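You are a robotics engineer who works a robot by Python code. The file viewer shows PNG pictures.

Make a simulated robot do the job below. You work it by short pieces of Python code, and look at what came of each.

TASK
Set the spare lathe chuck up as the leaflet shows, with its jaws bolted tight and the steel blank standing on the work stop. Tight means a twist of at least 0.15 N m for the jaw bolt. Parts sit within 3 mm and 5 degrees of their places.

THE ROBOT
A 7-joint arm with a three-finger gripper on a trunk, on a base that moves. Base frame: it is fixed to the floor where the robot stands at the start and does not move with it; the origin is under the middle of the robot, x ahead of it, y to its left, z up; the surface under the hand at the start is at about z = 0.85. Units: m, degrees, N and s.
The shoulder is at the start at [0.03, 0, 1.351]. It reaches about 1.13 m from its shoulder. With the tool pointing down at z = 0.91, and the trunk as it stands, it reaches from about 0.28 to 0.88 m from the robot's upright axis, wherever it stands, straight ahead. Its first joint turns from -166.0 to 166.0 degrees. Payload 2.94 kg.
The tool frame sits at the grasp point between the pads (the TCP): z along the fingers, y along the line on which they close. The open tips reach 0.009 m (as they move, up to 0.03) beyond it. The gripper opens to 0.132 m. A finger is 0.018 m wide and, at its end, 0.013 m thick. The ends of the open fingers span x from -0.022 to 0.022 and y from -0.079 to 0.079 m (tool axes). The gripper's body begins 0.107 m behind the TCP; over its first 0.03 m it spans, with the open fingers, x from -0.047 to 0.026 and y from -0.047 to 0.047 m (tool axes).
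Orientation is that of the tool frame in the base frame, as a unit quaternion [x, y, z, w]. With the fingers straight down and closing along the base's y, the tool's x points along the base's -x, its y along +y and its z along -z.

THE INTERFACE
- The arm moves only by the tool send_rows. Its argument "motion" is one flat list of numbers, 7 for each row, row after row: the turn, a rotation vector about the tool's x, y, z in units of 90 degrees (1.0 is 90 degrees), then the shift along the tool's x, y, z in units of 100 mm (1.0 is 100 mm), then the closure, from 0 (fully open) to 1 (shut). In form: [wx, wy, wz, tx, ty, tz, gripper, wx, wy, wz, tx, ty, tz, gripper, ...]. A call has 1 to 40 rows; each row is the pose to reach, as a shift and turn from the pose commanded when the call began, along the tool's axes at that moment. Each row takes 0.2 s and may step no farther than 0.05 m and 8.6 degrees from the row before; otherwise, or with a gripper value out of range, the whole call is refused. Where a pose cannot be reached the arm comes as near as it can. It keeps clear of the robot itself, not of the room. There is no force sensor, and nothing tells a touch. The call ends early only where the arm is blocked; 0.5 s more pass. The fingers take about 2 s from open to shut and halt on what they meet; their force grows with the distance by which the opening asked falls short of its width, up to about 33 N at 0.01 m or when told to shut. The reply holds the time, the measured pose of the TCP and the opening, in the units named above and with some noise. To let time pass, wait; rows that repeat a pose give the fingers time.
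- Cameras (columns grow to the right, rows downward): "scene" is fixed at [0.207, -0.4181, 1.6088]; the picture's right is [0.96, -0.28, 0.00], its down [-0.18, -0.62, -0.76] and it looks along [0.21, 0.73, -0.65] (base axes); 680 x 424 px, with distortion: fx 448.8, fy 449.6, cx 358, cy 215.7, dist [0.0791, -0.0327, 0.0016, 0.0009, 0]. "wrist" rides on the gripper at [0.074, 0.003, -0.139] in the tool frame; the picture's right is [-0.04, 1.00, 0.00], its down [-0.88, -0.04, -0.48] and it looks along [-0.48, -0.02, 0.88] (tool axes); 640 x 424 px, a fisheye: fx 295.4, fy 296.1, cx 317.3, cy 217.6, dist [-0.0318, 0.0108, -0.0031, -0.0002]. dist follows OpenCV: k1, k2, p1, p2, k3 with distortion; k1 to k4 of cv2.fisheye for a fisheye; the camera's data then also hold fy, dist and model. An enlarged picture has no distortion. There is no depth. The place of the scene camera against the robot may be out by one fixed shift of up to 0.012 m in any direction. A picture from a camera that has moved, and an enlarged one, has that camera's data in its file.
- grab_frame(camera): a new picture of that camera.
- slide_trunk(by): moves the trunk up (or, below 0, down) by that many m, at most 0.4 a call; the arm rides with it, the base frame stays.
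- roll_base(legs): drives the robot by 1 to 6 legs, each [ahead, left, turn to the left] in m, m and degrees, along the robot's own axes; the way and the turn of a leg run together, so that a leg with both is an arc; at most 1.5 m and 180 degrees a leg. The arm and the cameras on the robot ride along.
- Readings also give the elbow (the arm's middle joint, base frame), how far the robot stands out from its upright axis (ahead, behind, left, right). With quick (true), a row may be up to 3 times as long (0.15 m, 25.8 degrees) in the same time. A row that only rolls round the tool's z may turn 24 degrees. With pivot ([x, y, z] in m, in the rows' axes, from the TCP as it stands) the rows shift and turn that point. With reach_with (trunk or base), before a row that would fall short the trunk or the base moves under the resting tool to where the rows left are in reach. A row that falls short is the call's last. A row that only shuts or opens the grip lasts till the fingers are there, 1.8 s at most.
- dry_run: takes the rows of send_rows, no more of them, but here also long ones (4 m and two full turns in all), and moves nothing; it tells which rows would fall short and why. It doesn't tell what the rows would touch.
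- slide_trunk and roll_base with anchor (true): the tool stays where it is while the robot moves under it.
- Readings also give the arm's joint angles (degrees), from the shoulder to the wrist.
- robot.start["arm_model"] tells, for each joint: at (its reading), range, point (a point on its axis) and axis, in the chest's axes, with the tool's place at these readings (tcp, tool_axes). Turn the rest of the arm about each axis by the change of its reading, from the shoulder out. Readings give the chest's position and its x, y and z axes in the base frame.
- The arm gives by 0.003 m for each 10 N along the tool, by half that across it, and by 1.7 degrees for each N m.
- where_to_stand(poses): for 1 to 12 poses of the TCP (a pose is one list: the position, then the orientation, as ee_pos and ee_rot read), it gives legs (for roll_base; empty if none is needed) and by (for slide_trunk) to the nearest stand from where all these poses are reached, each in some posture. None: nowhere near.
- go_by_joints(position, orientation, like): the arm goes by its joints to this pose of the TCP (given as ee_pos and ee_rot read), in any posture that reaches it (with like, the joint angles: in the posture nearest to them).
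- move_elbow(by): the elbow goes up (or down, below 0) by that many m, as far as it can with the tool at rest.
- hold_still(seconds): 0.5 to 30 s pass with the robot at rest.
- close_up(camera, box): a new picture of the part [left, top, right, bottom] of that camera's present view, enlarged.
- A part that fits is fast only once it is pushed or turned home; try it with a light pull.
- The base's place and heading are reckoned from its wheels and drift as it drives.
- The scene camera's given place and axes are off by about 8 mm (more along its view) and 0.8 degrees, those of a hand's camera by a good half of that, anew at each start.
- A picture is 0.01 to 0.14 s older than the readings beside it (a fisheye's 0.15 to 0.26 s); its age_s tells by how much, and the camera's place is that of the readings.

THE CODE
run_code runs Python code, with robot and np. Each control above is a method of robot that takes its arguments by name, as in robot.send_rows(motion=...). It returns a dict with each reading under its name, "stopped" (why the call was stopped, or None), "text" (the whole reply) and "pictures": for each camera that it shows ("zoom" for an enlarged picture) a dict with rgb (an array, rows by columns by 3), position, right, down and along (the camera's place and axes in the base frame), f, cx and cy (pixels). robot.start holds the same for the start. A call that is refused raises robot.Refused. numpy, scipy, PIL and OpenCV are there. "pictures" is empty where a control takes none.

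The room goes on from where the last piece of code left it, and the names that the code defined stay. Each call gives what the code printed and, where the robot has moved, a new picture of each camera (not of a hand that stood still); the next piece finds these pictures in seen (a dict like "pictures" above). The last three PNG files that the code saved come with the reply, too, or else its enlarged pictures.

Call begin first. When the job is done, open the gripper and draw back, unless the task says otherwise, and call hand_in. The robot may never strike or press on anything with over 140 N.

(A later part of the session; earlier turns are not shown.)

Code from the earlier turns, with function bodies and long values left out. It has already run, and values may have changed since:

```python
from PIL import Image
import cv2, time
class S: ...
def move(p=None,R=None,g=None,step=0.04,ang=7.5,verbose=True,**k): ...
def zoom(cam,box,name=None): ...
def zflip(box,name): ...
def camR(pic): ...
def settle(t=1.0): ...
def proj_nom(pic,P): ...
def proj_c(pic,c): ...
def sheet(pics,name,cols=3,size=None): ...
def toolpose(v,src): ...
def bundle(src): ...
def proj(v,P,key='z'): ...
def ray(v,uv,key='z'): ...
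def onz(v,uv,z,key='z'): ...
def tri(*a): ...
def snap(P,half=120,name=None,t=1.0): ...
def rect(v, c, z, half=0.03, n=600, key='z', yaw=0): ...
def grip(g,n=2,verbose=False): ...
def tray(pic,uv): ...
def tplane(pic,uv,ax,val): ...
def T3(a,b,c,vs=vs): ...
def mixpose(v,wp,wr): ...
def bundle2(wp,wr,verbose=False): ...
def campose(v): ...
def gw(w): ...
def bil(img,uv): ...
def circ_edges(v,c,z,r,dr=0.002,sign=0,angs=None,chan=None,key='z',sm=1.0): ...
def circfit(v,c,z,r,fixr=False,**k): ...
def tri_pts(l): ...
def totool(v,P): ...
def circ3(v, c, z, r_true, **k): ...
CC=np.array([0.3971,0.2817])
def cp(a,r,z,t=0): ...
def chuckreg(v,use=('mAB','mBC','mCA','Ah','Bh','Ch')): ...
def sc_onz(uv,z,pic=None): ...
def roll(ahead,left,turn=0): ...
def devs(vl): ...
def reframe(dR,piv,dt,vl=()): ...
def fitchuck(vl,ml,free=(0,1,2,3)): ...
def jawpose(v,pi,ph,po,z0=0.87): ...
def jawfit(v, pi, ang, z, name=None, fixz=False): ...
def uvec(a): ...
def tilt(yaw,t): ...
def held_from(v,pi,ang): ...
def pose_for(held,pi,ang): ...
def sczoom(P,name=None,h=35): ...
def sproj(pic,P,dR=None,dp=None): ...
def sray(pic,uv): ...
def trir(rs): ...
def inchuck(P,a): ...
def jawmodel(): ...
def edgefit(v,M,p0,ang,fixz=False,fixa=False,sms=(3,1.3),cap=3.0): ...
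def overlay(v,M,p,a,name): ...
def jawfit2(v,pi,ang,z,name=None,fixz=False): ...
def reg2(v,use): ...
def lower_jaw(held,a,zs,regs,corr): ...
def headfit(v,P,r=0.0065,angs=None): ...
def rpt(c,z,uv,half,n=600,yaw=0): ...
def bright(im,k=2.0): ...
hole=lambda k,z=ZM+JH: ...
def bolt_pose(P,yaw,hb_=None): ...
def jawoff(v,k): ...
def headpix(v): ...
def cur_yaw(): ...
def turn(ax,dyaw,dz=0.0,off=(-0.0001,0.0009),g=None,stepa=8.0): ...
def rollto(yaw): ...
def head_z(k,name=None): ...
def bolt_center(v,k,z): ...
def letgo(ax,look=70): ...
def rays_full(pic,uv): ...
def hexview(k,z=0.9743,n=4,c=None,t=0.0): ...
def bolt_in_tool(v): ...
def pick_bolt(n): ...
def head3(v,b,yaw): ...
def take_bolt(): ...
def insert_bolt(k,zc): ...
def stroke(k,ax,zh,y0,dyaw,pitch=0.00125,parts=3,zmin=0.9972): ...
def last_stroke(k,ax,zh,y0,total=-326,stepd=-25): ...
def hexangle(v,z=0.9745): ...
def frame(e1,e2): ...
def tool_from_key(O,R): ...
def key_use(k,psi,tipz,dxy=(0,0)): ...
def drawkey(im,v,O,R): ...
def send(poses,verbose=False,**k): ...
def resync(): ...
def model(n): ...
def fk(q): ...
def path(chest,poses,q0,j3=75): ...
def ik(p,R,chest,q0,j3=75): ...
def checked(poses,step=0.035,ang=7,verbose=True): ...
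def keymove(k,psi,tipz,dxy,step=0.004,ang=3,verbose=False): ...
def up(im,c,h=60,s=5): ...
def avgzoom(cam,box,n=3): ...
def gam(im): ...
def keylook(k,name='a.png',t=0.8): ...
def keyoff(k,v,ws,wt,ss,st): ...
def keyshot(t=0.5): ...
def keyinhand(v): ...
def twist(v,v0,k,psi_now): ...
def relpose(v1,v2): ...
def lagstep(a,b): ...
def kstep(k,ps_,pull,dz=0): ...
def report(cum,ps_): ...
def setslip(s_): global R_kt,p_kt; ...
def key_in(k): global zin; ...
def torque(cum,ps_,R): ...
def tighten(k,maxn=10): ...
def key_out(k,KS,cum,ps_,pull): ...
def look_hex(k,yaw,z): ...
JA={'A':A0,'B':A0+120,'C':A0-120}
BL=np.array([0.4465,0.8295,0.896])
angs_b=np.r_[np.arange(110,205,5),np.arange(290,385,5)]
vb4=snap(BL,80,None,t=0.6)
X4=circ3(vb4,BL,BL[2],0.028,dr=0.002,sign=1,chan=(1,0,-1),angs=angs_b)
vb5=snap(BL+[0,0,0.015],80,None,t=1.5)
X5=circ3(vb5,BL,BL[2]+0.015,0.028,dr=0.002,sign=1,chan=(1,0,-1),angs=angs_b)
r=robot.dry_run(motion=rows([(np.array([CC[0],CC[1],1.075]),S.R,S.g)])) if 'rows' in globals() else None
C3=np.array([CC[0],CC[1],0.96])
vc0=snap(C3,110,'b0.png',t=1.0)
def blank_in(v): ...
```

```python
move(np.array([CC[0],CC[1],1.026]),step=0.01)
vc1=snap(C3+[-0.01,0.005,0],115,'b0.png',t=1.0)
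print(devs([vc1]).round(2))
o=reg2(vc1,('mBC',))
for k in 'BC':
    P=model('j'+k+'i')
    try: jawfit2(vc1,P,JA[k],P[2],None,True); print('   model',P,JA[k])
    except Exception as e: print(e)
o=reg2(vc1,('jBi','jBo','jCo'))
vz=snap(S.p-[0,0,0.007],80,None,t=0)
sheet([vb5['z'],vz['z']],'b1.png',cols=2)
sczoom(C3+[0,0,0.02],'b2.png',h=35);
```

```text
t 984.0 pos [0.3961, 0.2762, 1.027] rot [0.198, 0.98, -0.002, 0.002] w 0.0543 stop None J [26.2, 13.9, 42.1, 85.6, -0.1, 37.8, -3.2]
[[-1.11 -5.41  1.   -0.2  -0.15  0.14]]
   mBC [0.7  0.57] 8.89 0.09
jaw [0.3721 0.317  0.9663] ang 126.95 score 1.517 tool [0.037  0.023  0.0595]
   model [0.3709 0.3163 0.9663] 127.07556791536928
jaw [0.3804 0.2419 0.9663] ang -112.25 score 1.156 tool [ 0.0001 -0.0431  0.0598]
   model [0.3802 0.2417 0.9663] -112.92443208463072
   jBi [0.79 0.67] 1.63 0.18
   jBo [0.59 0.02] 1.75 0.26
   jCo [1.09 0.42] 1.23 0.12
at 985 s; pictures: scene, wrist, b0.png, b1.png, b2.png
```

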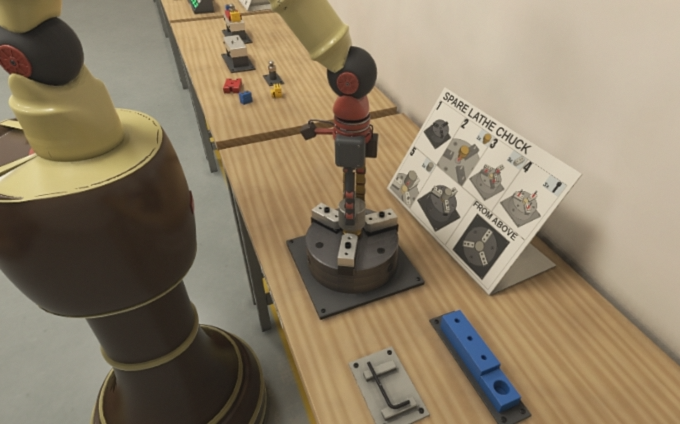

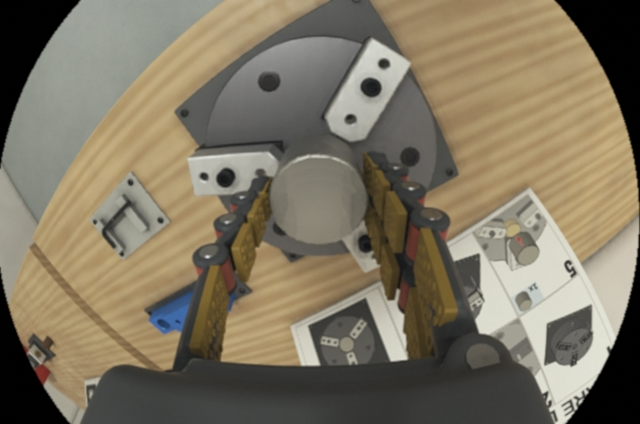

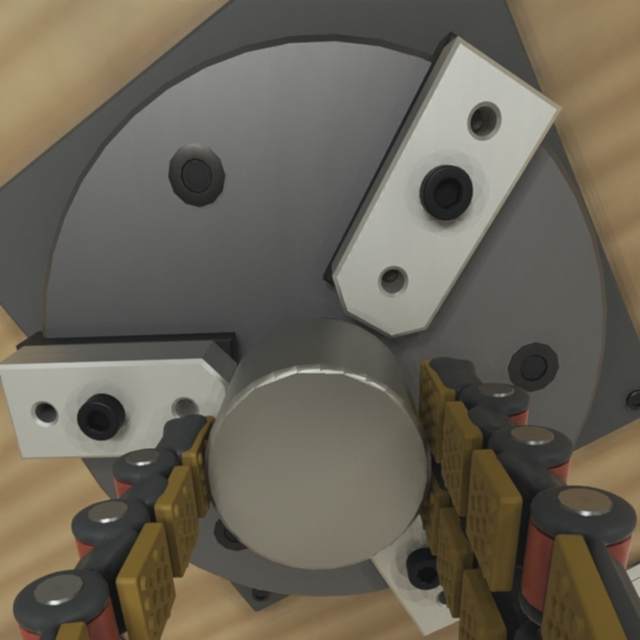

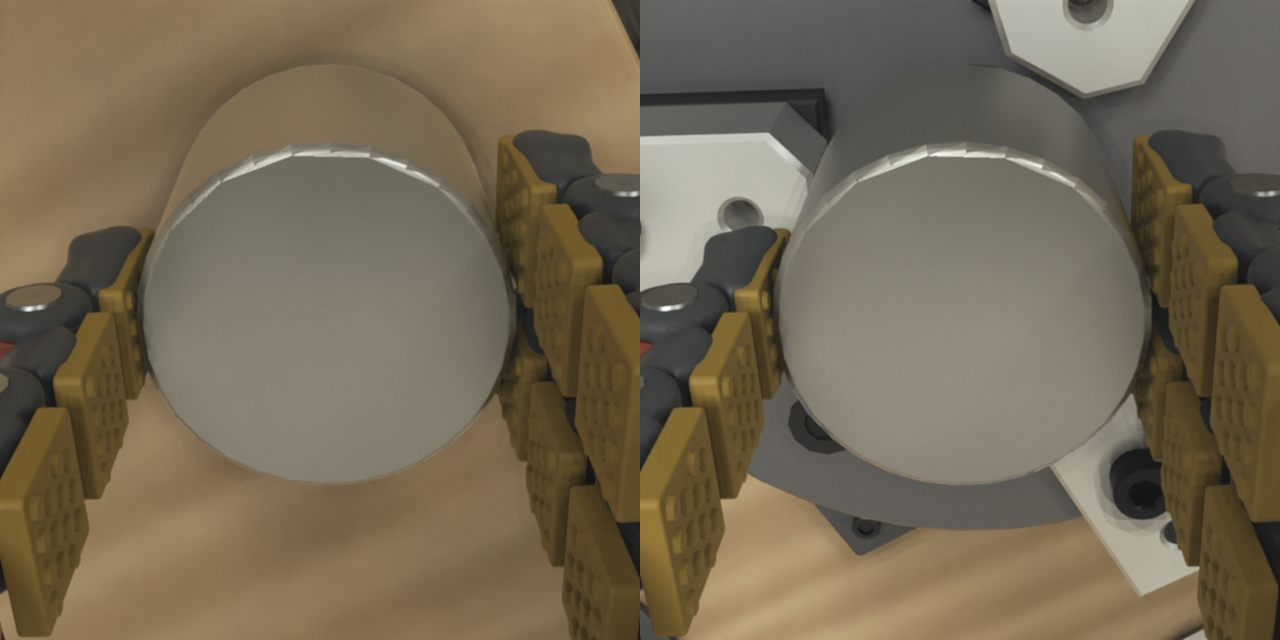

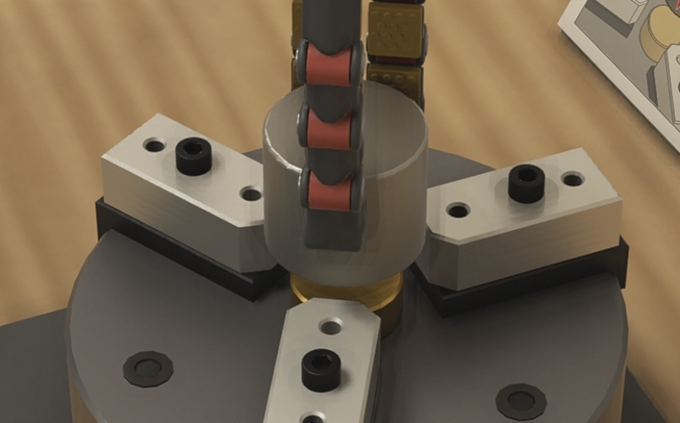

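```python
tgt=np.array([CC[0]+0.00105,CC[1]+0.0005])
move(np.r_[tgt,1.0235],step=0.002,verbose=False)
vc2=snap(C3+[-0.01,0.005,0],115,None,t=1.0)
print(devs([vc2]).round(2))
def chuck_off(v):
    o=[reg2(v,('mBC',))[0]]
    for k in 'BC':
        P=model('j'+k+'i'); p,a=jawfit2(v,P,JA[k],P[2],None,True); o.append((p-P)[:2])
    o=np.array(o); Cc=np.r_[CC+o.mean(0),0.9663]
    print('offs',(o*1000).round(2),'centre in tool',(totool(v,Cc)*1000).round(2)); return Cc
Cc=chuck_off(vc2)
p,R=mixpose(vc2,(0,0),(.5,.5)); Pb=p+R.apply([0.0005,0.0001,0.054])
X,r,e=circfit(vc2,Pb,Pb[2],0.028,fixr=True,dr=0.0015,angs=np.arange(110,205,4)); print('foot',X,totool(vc2,X),e)
im=vc2['z']['rgb'].copy(); a=np.radians(np.arange(0,360,6))
for u in proj(vc2,np.c_[Pb[0]+0.028*np.cos(a),Pb[1]+0.028*np.sin(a),np.full(len(a),Pb[2])]): cv2.circle(im,(int(round(u[0])),int(round(u[1]))),1,(255,0,0),-1)
for u in proj(vc2,np.c_[Cc[0]+0.029*np.cos(a),Cc[1]+0.029*np.sin(a),np.full(len(a),Cc[2])]): cv2.circle(im,(int(round(u[0])),int(round(u[1]))),1,(0,255,0),-1)
Image.fromarray(cv2.resize(im[260:600,150:490],(1020,1020),interpolation=cv2.INTER_CUBIC)).save('b0.png')
```

```text
[[-0.38 -4.83  1.64 -0.23 -0.17  0.19]]
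   mBC [ 0.61 -0.4 ] 8.88 0.07
jaw [0.3719 0.3161 0.9663] ang 126.97 score 1.630 tool [0.0375 0.0212 0.057 ]
jaw [0.3803 0.2409 0.9663] ang -112.14 score 1.237 tool [ 0.0007 -0.0448  0.0573]
offs [[ 0.61 -0.4 ]
 [ 1.01 -0.27]
 [ 0.1  -0.8 ]] centre in tool [ 0.3  -0.95 57.2 ]
foot [0.3981 0.2825 0.9695] [0.0004 0.0003 0.054 ] 0.20448530704881251
at 987 s; pictures: scene, wrist, b0.png
```

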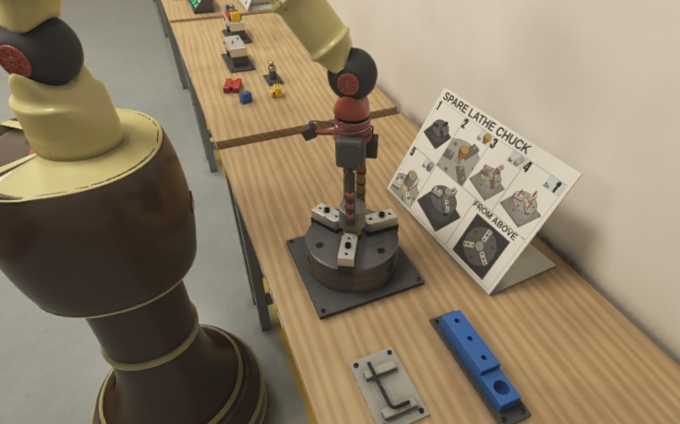

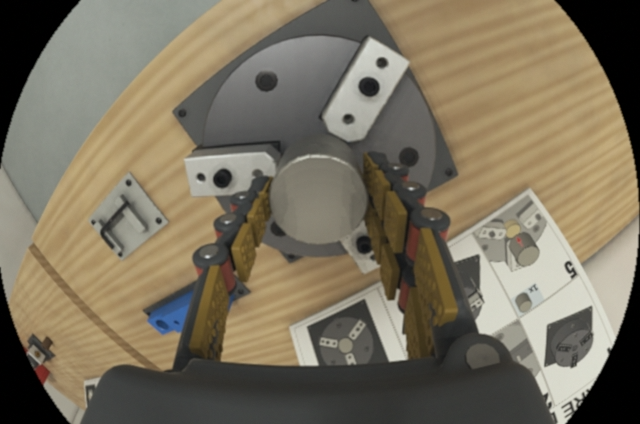

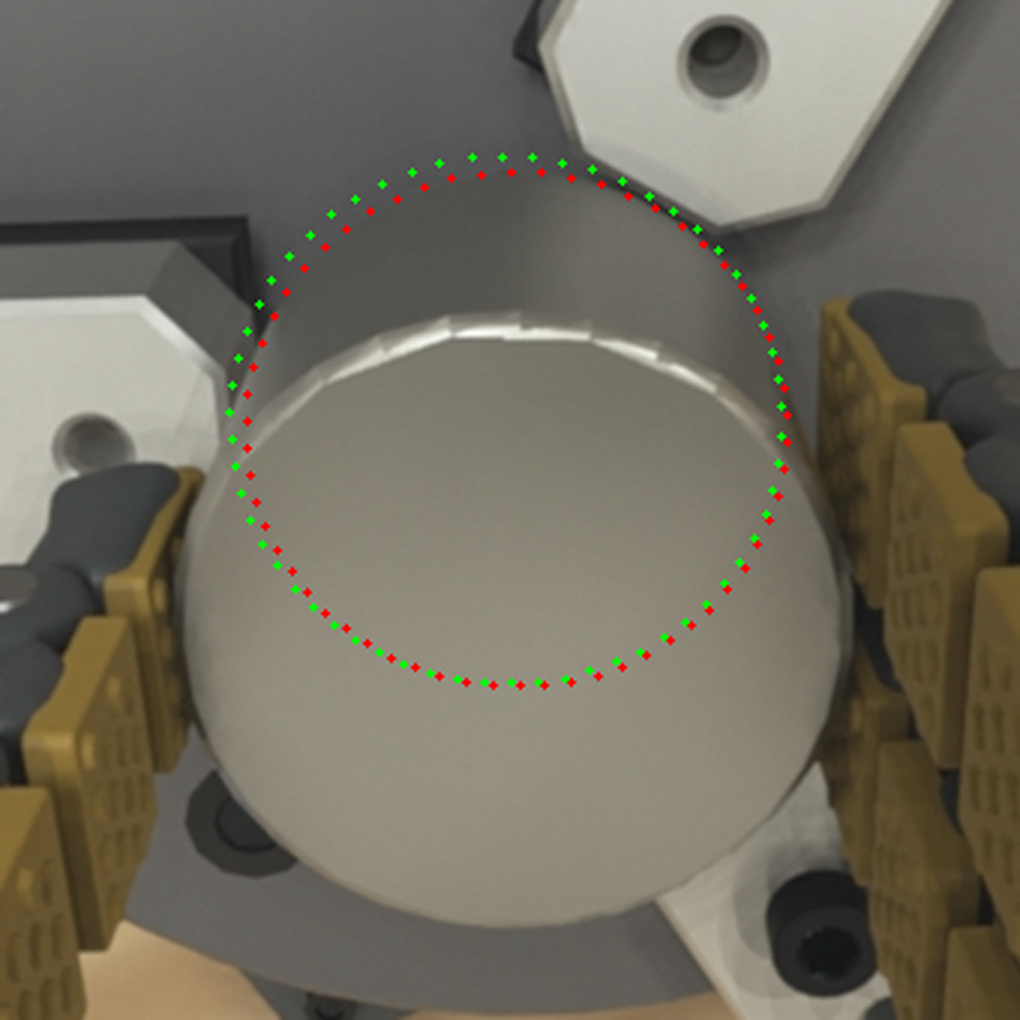

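```python
def bstep(dz,corr=None,name=None):
    p=S.p.copy(); p[2]+=dz
    if corr is not None: p+=S.R.apply([corr[0],corr[1],0])
    move(p,step=0.002,verbose=False)
    v=snap(C3+[-0.01,0.005,0],115,name,t=0.7)
    print('z cmd %.4f'%S.p[2],'dev',devs([v]).round(2))
    Cc=chuck_off(v)
    return v,totool(v,Cc)[:2]-np.array([0.00045,0.0002])
vc3,e=bstep(-0.0015,(0,-0.0008)); print('err',e*1000)
if np.linalg.norm(e)<0.0009:
    vc4,e=bstep(-0.004,e*0.6); print('err',e*1000)
sczoom(C3+[0,0,0.02],'b2.png',h=35);
```

```text
z cmd 1.0220 dev [[-1.18 -5.93  1.74 -0.27 -0.2   0.15]]
   mBC [ 0.18 -0.46] 8.9 0.1
jaw [0.3715 0.3161 0.9663] ang 126.96 score 1.617 tool [0.0379 0.0218 0.0554]
jaw [0.3798 0.2408 0.9663] ang -112.08 score 1.187 tool [ 0.0011 -0.0443  0.0558]
offs [[ 0.18 -0.46]
 [ 0.61 -0.27]
 [-0.42 -0.96]] centre in tool [ 0.72 -0.37 55.7 ]
err [ 0.2668 -0.5726]
z cmd 1.0180 dev [[-1.07 -5.39  1.79 -0.23 -0.18  0.11]]
   mBC [ 0.1  -0.09] 8.9 0.07
jaw [0.3715 0.3163 0.9663] ang 126.87 score 1.570 tool [0.0379 0.0223 0.0515]
jaw [0.3801 0.241  0.9663] ang -112.68 score 1.101 tool [ 0.0007 -0.0437  0.0518]
offs [[ 0.1  -0.09]
 [ 0.58 -0.02]
 [-0.14 -0.69]] centre in tool [ 0.57  0.23 51.7 ]
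err [0.1198 0.0297]
at 990 s; pictures: scene, wrist, b2.png
```

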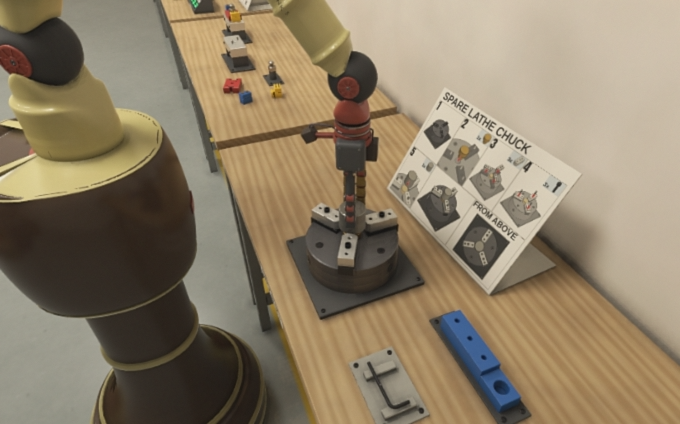

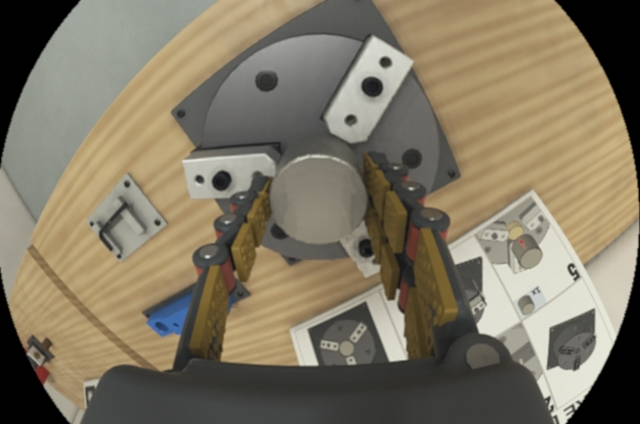

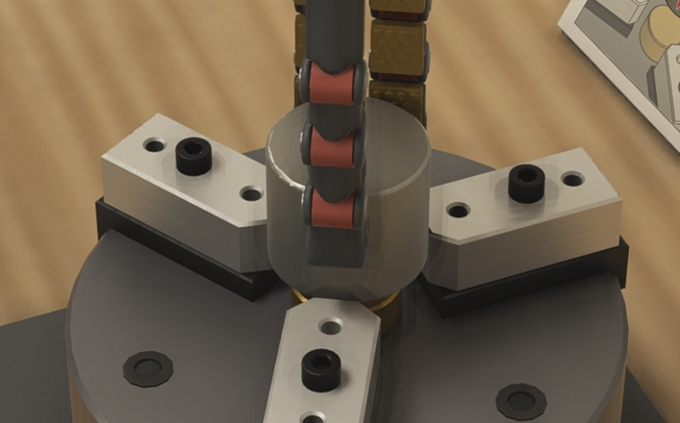

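```python
vl=[]
for dz in (-0.005,-0.005,-0.003,-0.002,-0.002):
    v,e=bstep(dz); vl.append(v); print('err',(e*1000).round(2))
    if devs([v])[0,2]>3.3: break
vz2=snap(S.p-[0,0,0.007],80,None,t=0)
sheet([vz['z'],vz2['z']],'b1.png',cols=2)
sczoom(C3+[0,0,0.02],'b2.png',h=35);
```

```text
z cmd 1.0130 dev [[-1.55 -5.9   0.68 -0.24 -0.16  0.12]]
   mBC [0.39 0.19] 8.89 0.1
jaw [0.3718 0.3166 0.9663] ang 126.90 score 1.564 tool [0.0377 0.0227 0.0465]
jaw [0.3802 0.2412 0.9663] ang -112.54 score 1.040 tool [ 0.0006 -0.0435  0.0468]
offs [[ 0.39  0.19]
 [ 0.84  0.24]
 [-0.01 -0.52]] centre in tool [ 0.42  0.53 46.7 ]
err [-0.03  0.33]
z cmd 1.0080 dev [[-0.   -5.18  1.83 -0.24 -0.06  0.1 ]]
   mBC [-0.72 -0.26] 8.9 0.08
jaw [0.3707 0.3161 0.9663] ang 126.88 score 1.555 tool [0.0384 0.0218 0.0415]
jaw [0.3793 0.2409 0.9663] ang -112.71 score 1.010 tool [ 0.0013 -0.0441  0.0419]
offs [[-0.72 -0.26]
 [-0.23 -0.23]
 [-0.94 -0.79]] centre in tool [ 1.13 -0.22 41.7 ]
err [ 0.68 -0.42]
z cmd 1.0050 dev [[-1.65 -5.17  2.22 -0.2  -0.17  0.12]]
   mBC [0.23 0.51] 8.86 0.09
jaw [0.3715 0.3166 0.9663] ang 126.88 score 1.549 tool [0.0379 0.0226 0.0385]
jaw [0.38   0.2418 0.9663] ang -112.73 score 0.996 tool [ 0.001  -0.043   0.0388]
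offs [[ 0.23  0.51]
 [ 0.58  0.27]
 [-0.15  0.09]] centre in tool [ 0.68  0.71 38.7 ]
err [0.23 0.51]
z cmd 1.0030 dev [[-1.55 -5.18  4.2  -0.2  -0.15  0.12]]
   mBC [0.23 0.86] 8.8 0.08
jaw [0.3713 0.3163 0.9663] ang 126.91 score 1.504 tool [0.038  0.0222 0.0365]
jaw [0.3792 0.2433 0.9663] ang -112.08 score 0.959 tool [ 0.0023 -0.0419  0.0368]
offs [[ 0.23  0.86]
 [ 0.32 -0.03]
 [-0.95  1.61]] centre in tool [ 1.19  1.05 36.69]
err [0.74 0.85]
at 995 s; pictures: scene, wrist, b1.png, b2.png
```

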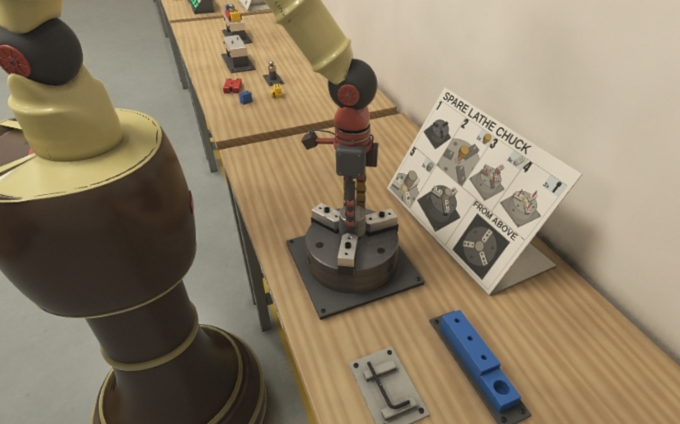

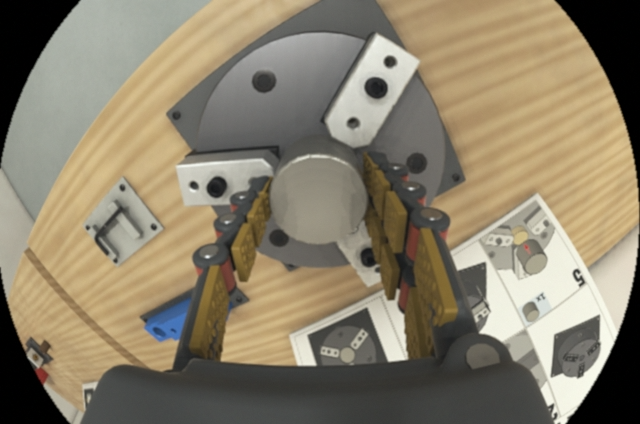

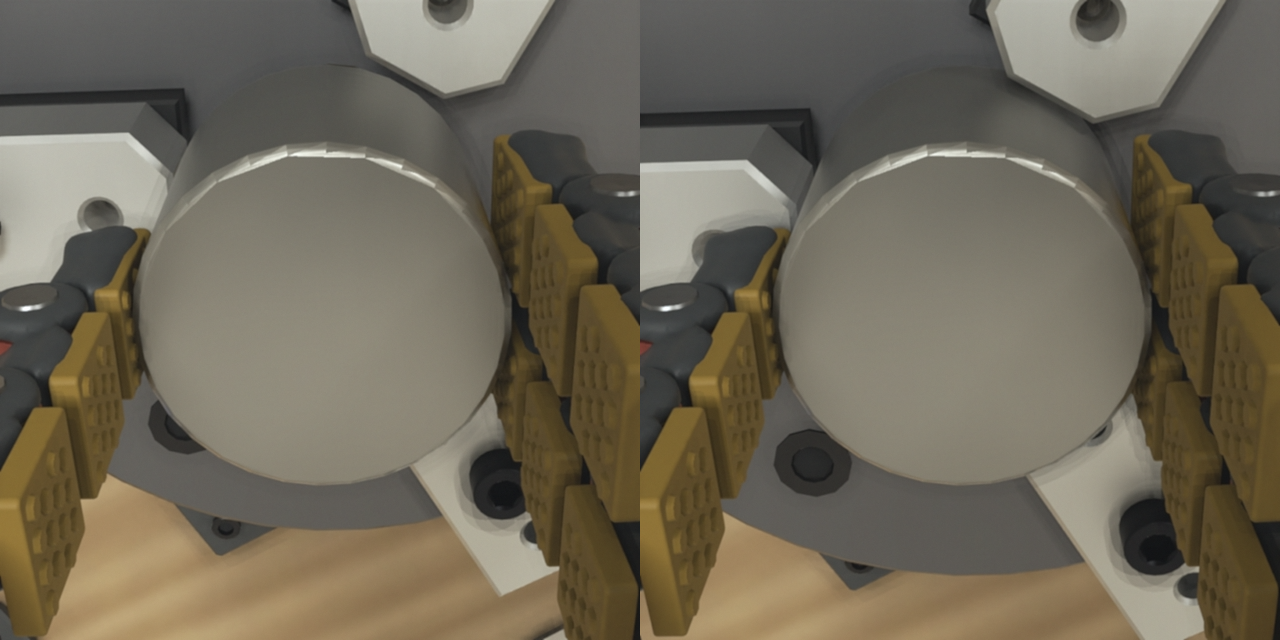

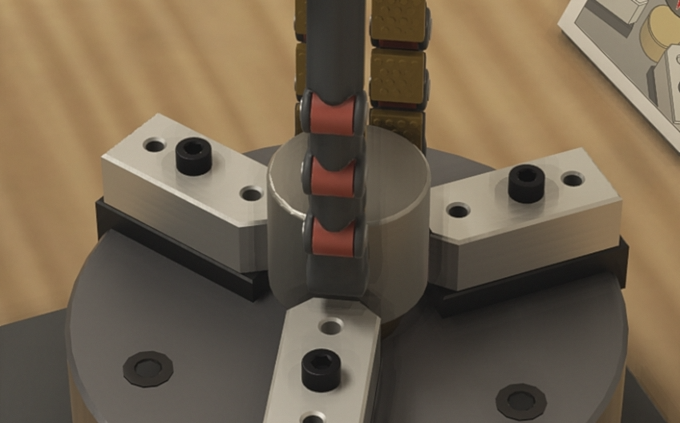

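```python
move(S.p+[0,0,0.001],verbose=False)
grip(gw(0.054),3,True); grip(gw(0.060),3,True); grip(gw(0.070),3,True)
vr=snap(S.p-[0,0,0.007],80,None,t=0.6)
print(devs([vr]).round(2))
move(S.p+[0,0,0.035],step=0.006)
move(S.p+[0,0,0.03],step=0.015)
grip(0,6,True)
BT=np.r_[CC,0.9965]
vf0=snap(BT-[0,0,0.02],125,'b0.png',t=0.8)
sheet([vz2['z'],vr['z']],'b1.png',cols=2)
sczoom(C3+[0,0,0.01],'b2.png',h=35);
```

```text
t 996.7 pos [0.3969, 0.2749, 1.006] rot [0.198, 0.98, -0.002, 0.0] w 0.0551 stop None J [26.2, 16.2, 42.8, 84.5, -0.2, 36.2, -3.1]
t 997.9 pos [0.3973, 0.2752, 1.0061] rot [0.197, 0.98, -0.001, 0.0] w 0.0597 stop None J [26.2, 16.2, 42.8, 84.5, -0.1, 36.3, -3.1]
t 999.1 pos [0.3969, 0.2751, 1.0055] rot [0.198, 0.98, -0.001, -0.001] w 0.0696 stop None J [26.2, 16.3, 42.8, 84.4, -0.1, 36.3, -3.2]
[[-0.49 -6.47  1.66 -0.04  0.17  0.17]]
t 1001.4 pos [0.3982, 0.2752, 1.0406] rot [0.197, 0.98, -0.001, -0.001] w 0.0696 stop None J [26.1, 13.5, 41.3, 85.6, -0.1, 39.5, -3.1]
t 1002.6 pos [0.397, 0.2756, 1.0707] rot [0.198, 0.98, -0.001, -0.001] w 0.0696 stop None J [26.2, 11.3, 39.8, 86.3, -0.1, 42.5, -3.2]
t 1004.9 pos [0.3974, 0.2757, 1.0704] rot [0.197, 0.98, 0.0, 0.0] w 0.132 stop None J [26.2, 11.3, 39.8, 86.3, 0.1, 42.4, -3.4]
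at 1006 s; pictures: scene, wrist, b0.png, b1.png, b2.png
```

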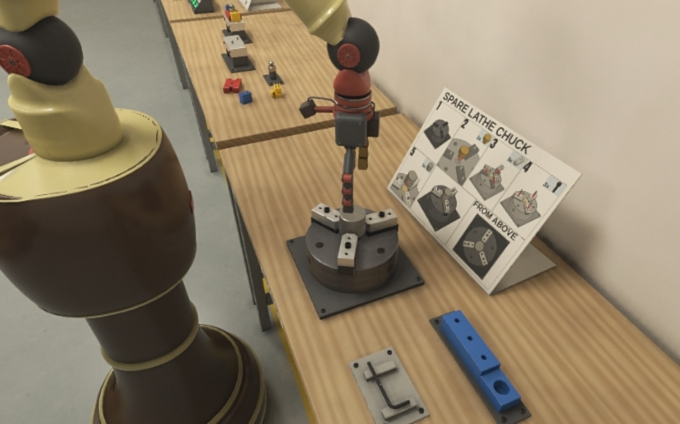

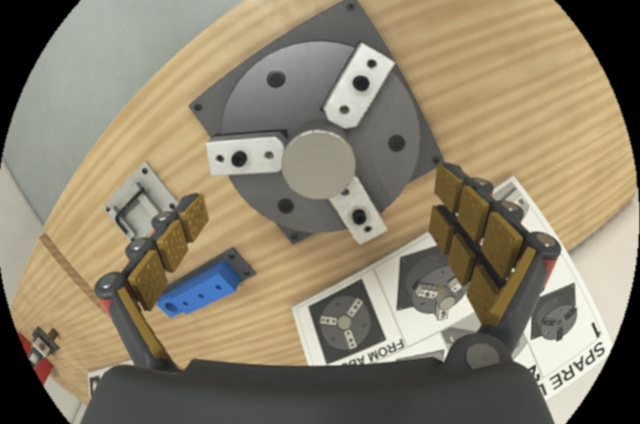

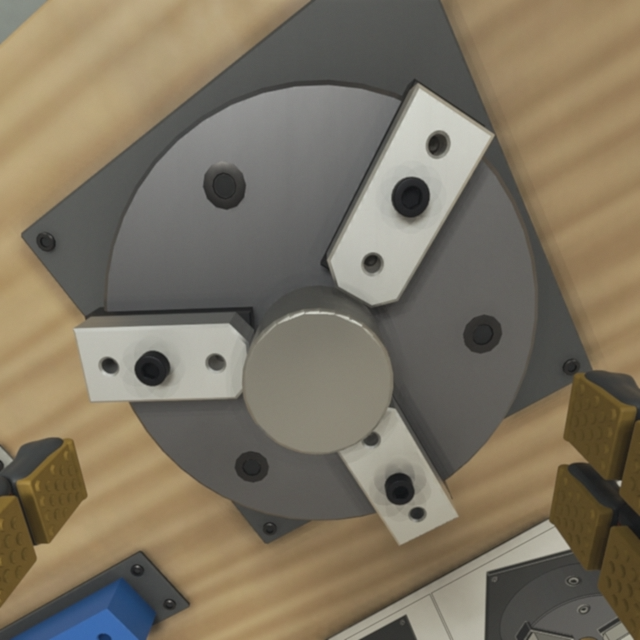

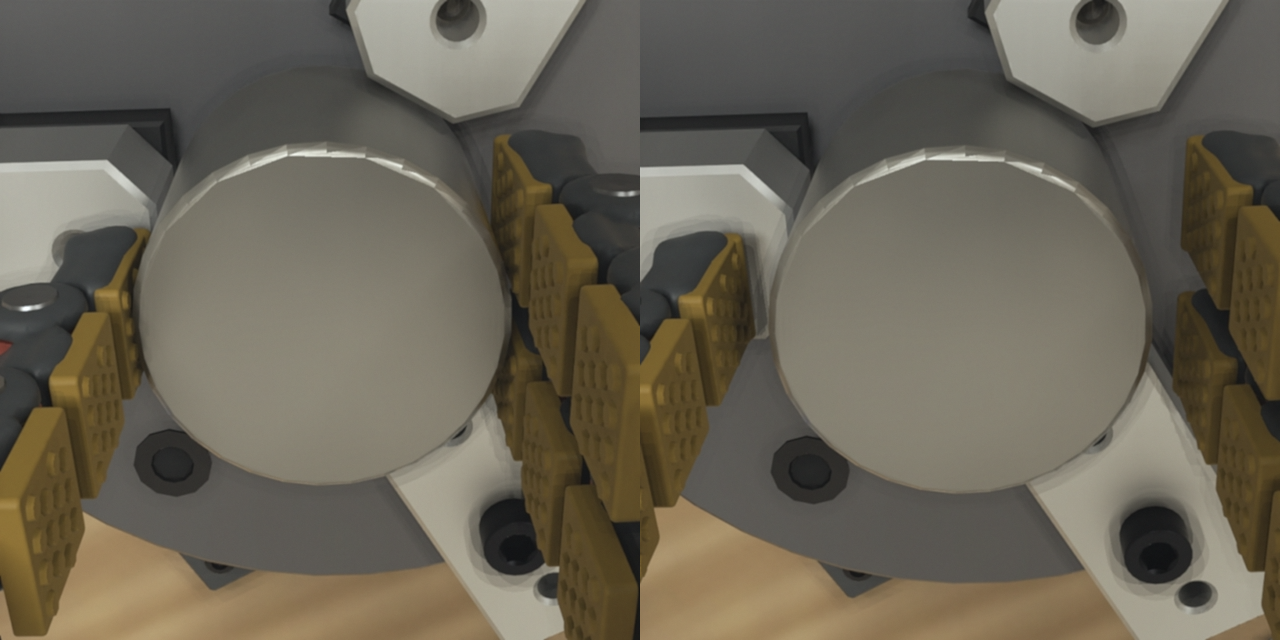

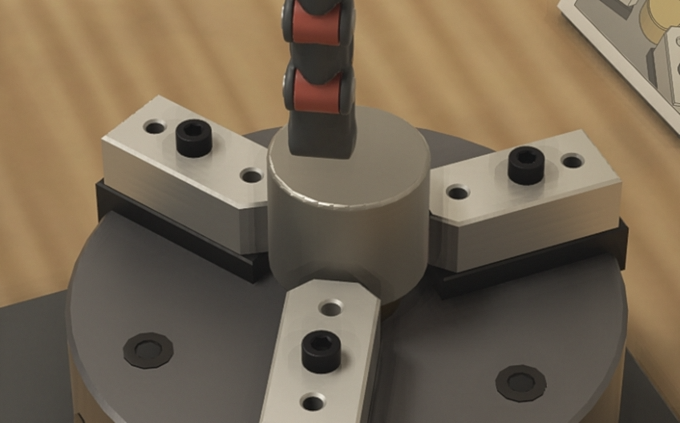

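```python
move(np.r_[CC+np.array([0.068,-0.029]),1.08],step=0.02)   # camera straight over the centre
vf1=snap(BT-[0,0,0.02],115,'b0.png',t=1.0)
Xs=[]
for v in (vf0,vf1):
    X,r,e=circfit(v,BT,BT[2],0.0275,dr=0.002,sign=-1); Xs.append((v,X)); print('blank',((X-BT)*1000).round(2),round(r*1000,2),round(e,2))
    reg2(v,('mAB','mBC','mCA'))
print(tri_pts(Xs))
LP=np.array([0.62,0.31,0.95])
z1=zoom('scene',[380,85,590,300],'b1.png')
```

```text
t 1007.1 pos [0.4646, 0.2471, 1.0818] rot [0.197, 0.98, 0.0, 0.0] w 0.132 stop None J [25.9, 20.6, 34.9, 75.3, 0.1, 49.1, -3.0]
blank [ 1.19 -1.03  0.  ] 27.97 0.21
   mAB [-0.11 -0.09] 8.89 0.08
   mBC [-0.1  -0.38] 8.85 0.1
   mCA [ 0.16 -0.32] 8.88 0.12
blank [-0.05 -0.13  0.  ] 27.71 0.26
   mAB [-0.92  0.33] 8.85 0.12
   mBC [-0.84  0.28] 8.9 0.07
   mCA [-0.83  0.41] 8.83 0.08
(array([0.3971, 0.2815, 1.0008]), [np.float64(0.17), np.float64(0.17)])
at 1008 s; pictures: scene, wrist, b0.png, b1.png
```

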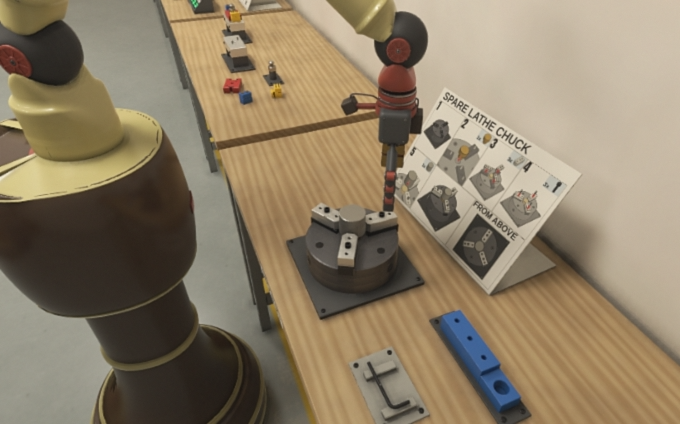

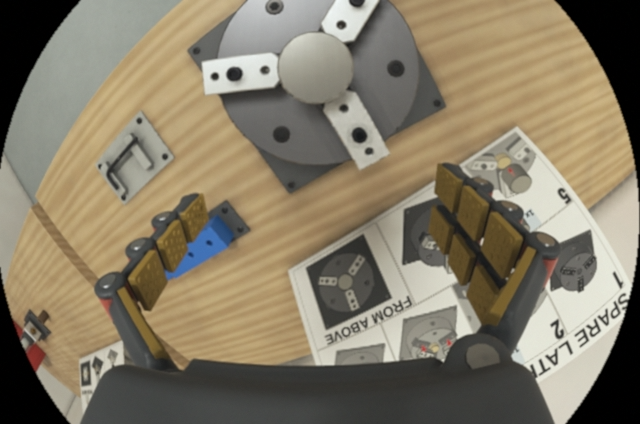

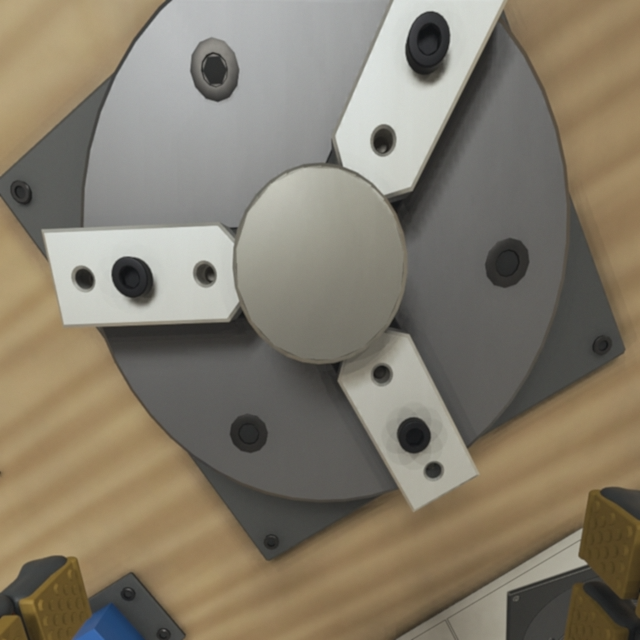

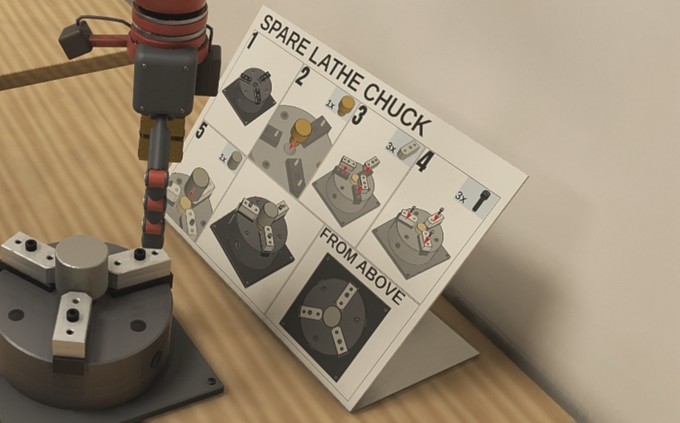

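```python
checked([(np.array([S.p[0],S.p[1],1.14]),S.R),(np.array([0.33,0.50,1.18]),S.R)],step=0.03)
settle(1.0)
a=sczoom(C3+[0,0,-0.01],None,h=42)
b=zoom('scene',[405,180,485,235],None)
c=zoom('scene',[330,300,540,424],None)
d=zoom('scene',[180,0,400,150],None)
rs=lambda p:cv2.resize(p['rgb'],(900,560),interpolation=cv2.INTER_CUBIC)
sheet([rs(a),rs(b),rs(c),rs(d)],'b0.png',cols=2)
Image.fromarray(robot.start['pictures']['scene']['rgb']).save('b1.png')
```

```text
t 1009.0 pos [0.4652, 0.2461, 1.142] rot [0.197, 0.98, 0.0, 0.0] w 0.132 stop None J [25.9, 17.5, 32.1, 75.4, 0.1, 54.7, -3.1]
t 1012.2 pos [0.3299, 0.4948, 1.1824] rot [0.197, 0.98, -0.001, 0.0] w 0.132 stop None J [3.6, -11.3, 37.5, 104.7, 0.0, 48.9, 19.3]
at 1013 s; pictures: scene, wrist, b0.png, b1.png
```

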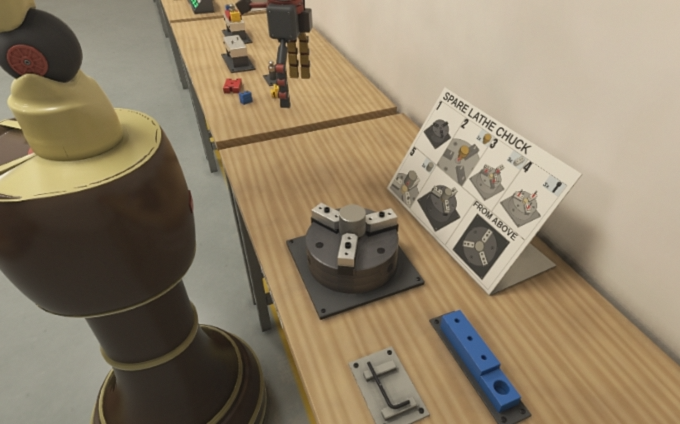

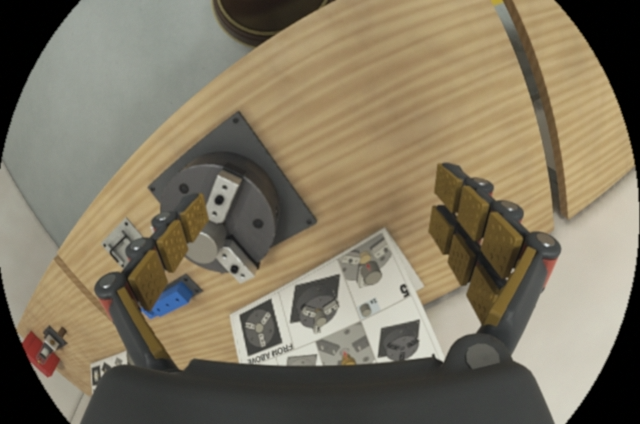

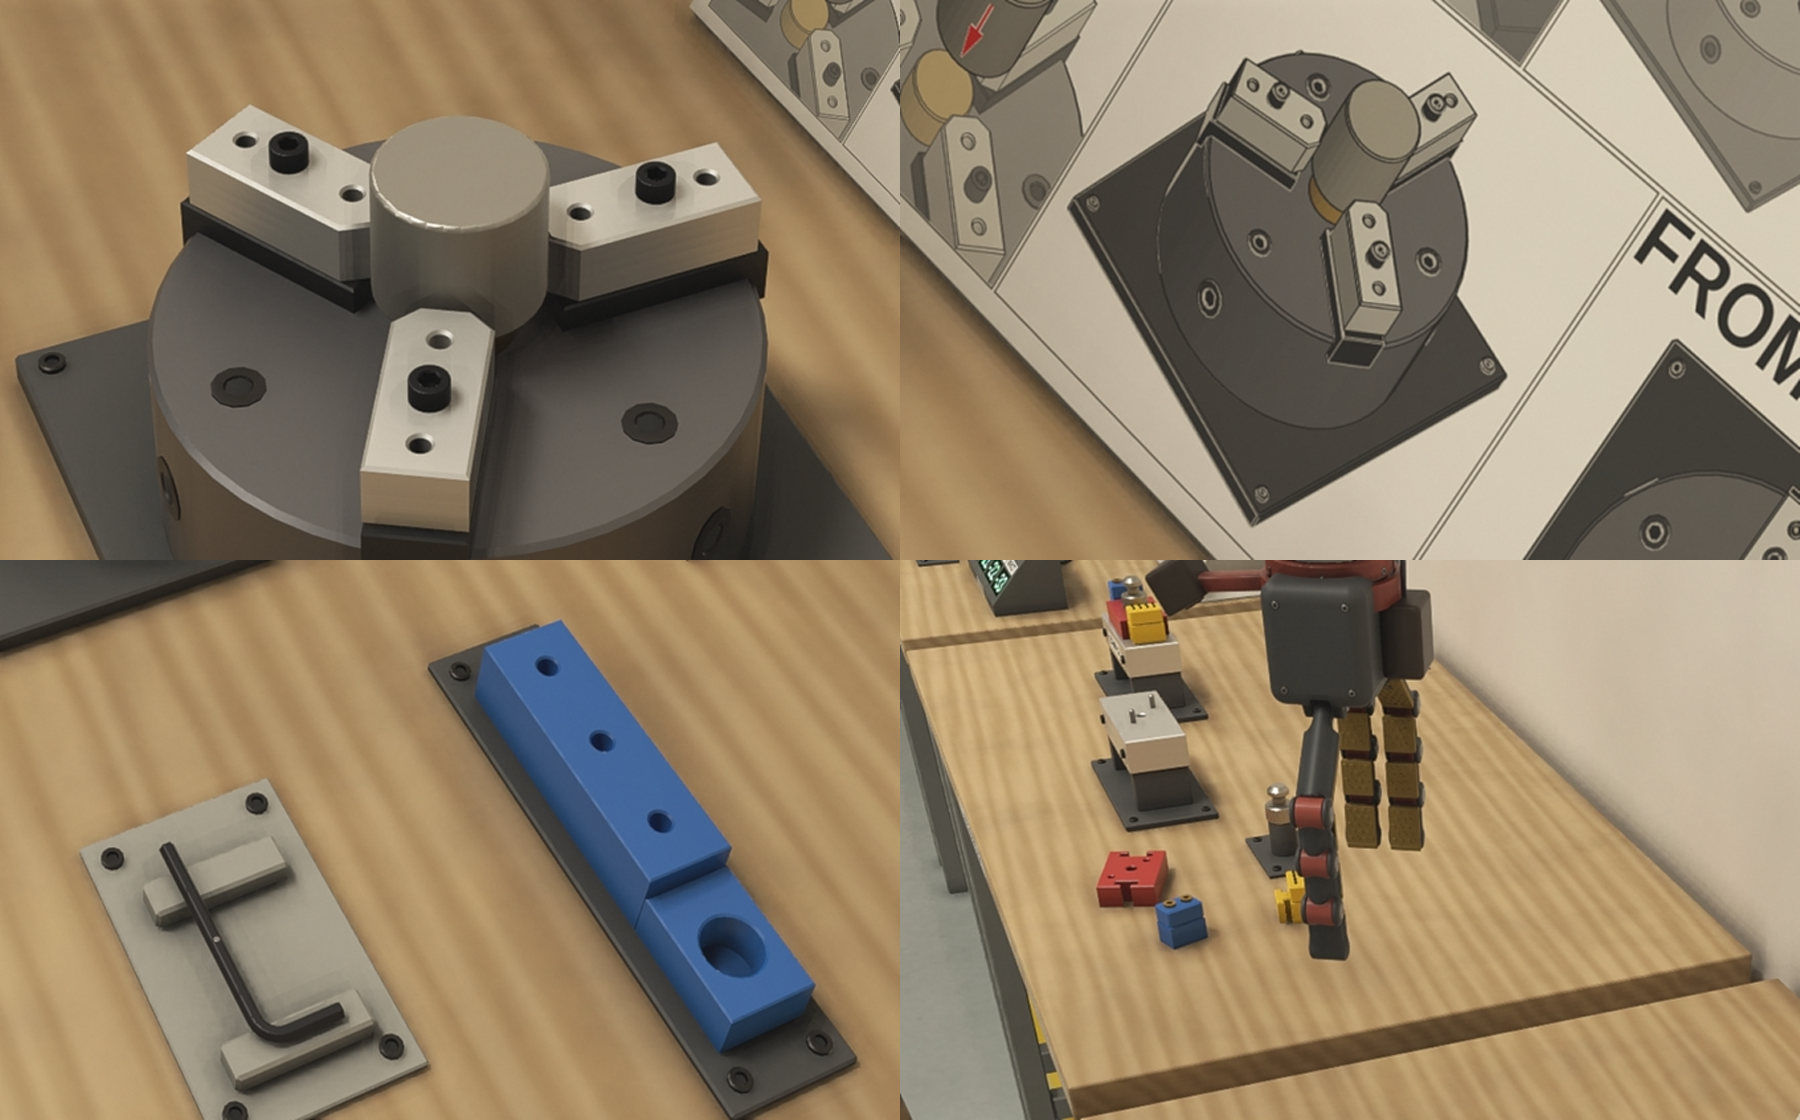

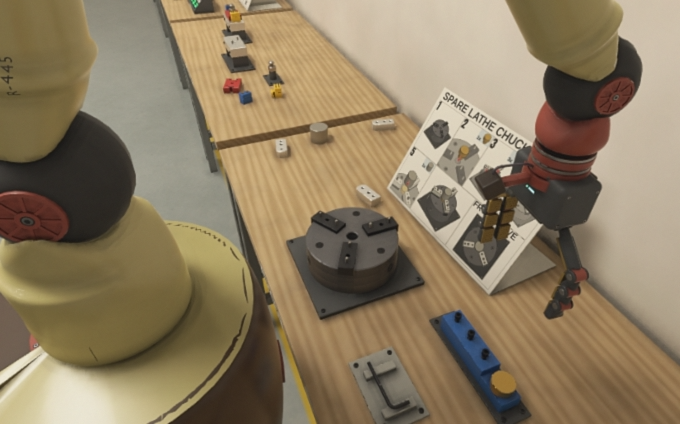

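Request:
hand_in()

```text
Handed in.
```

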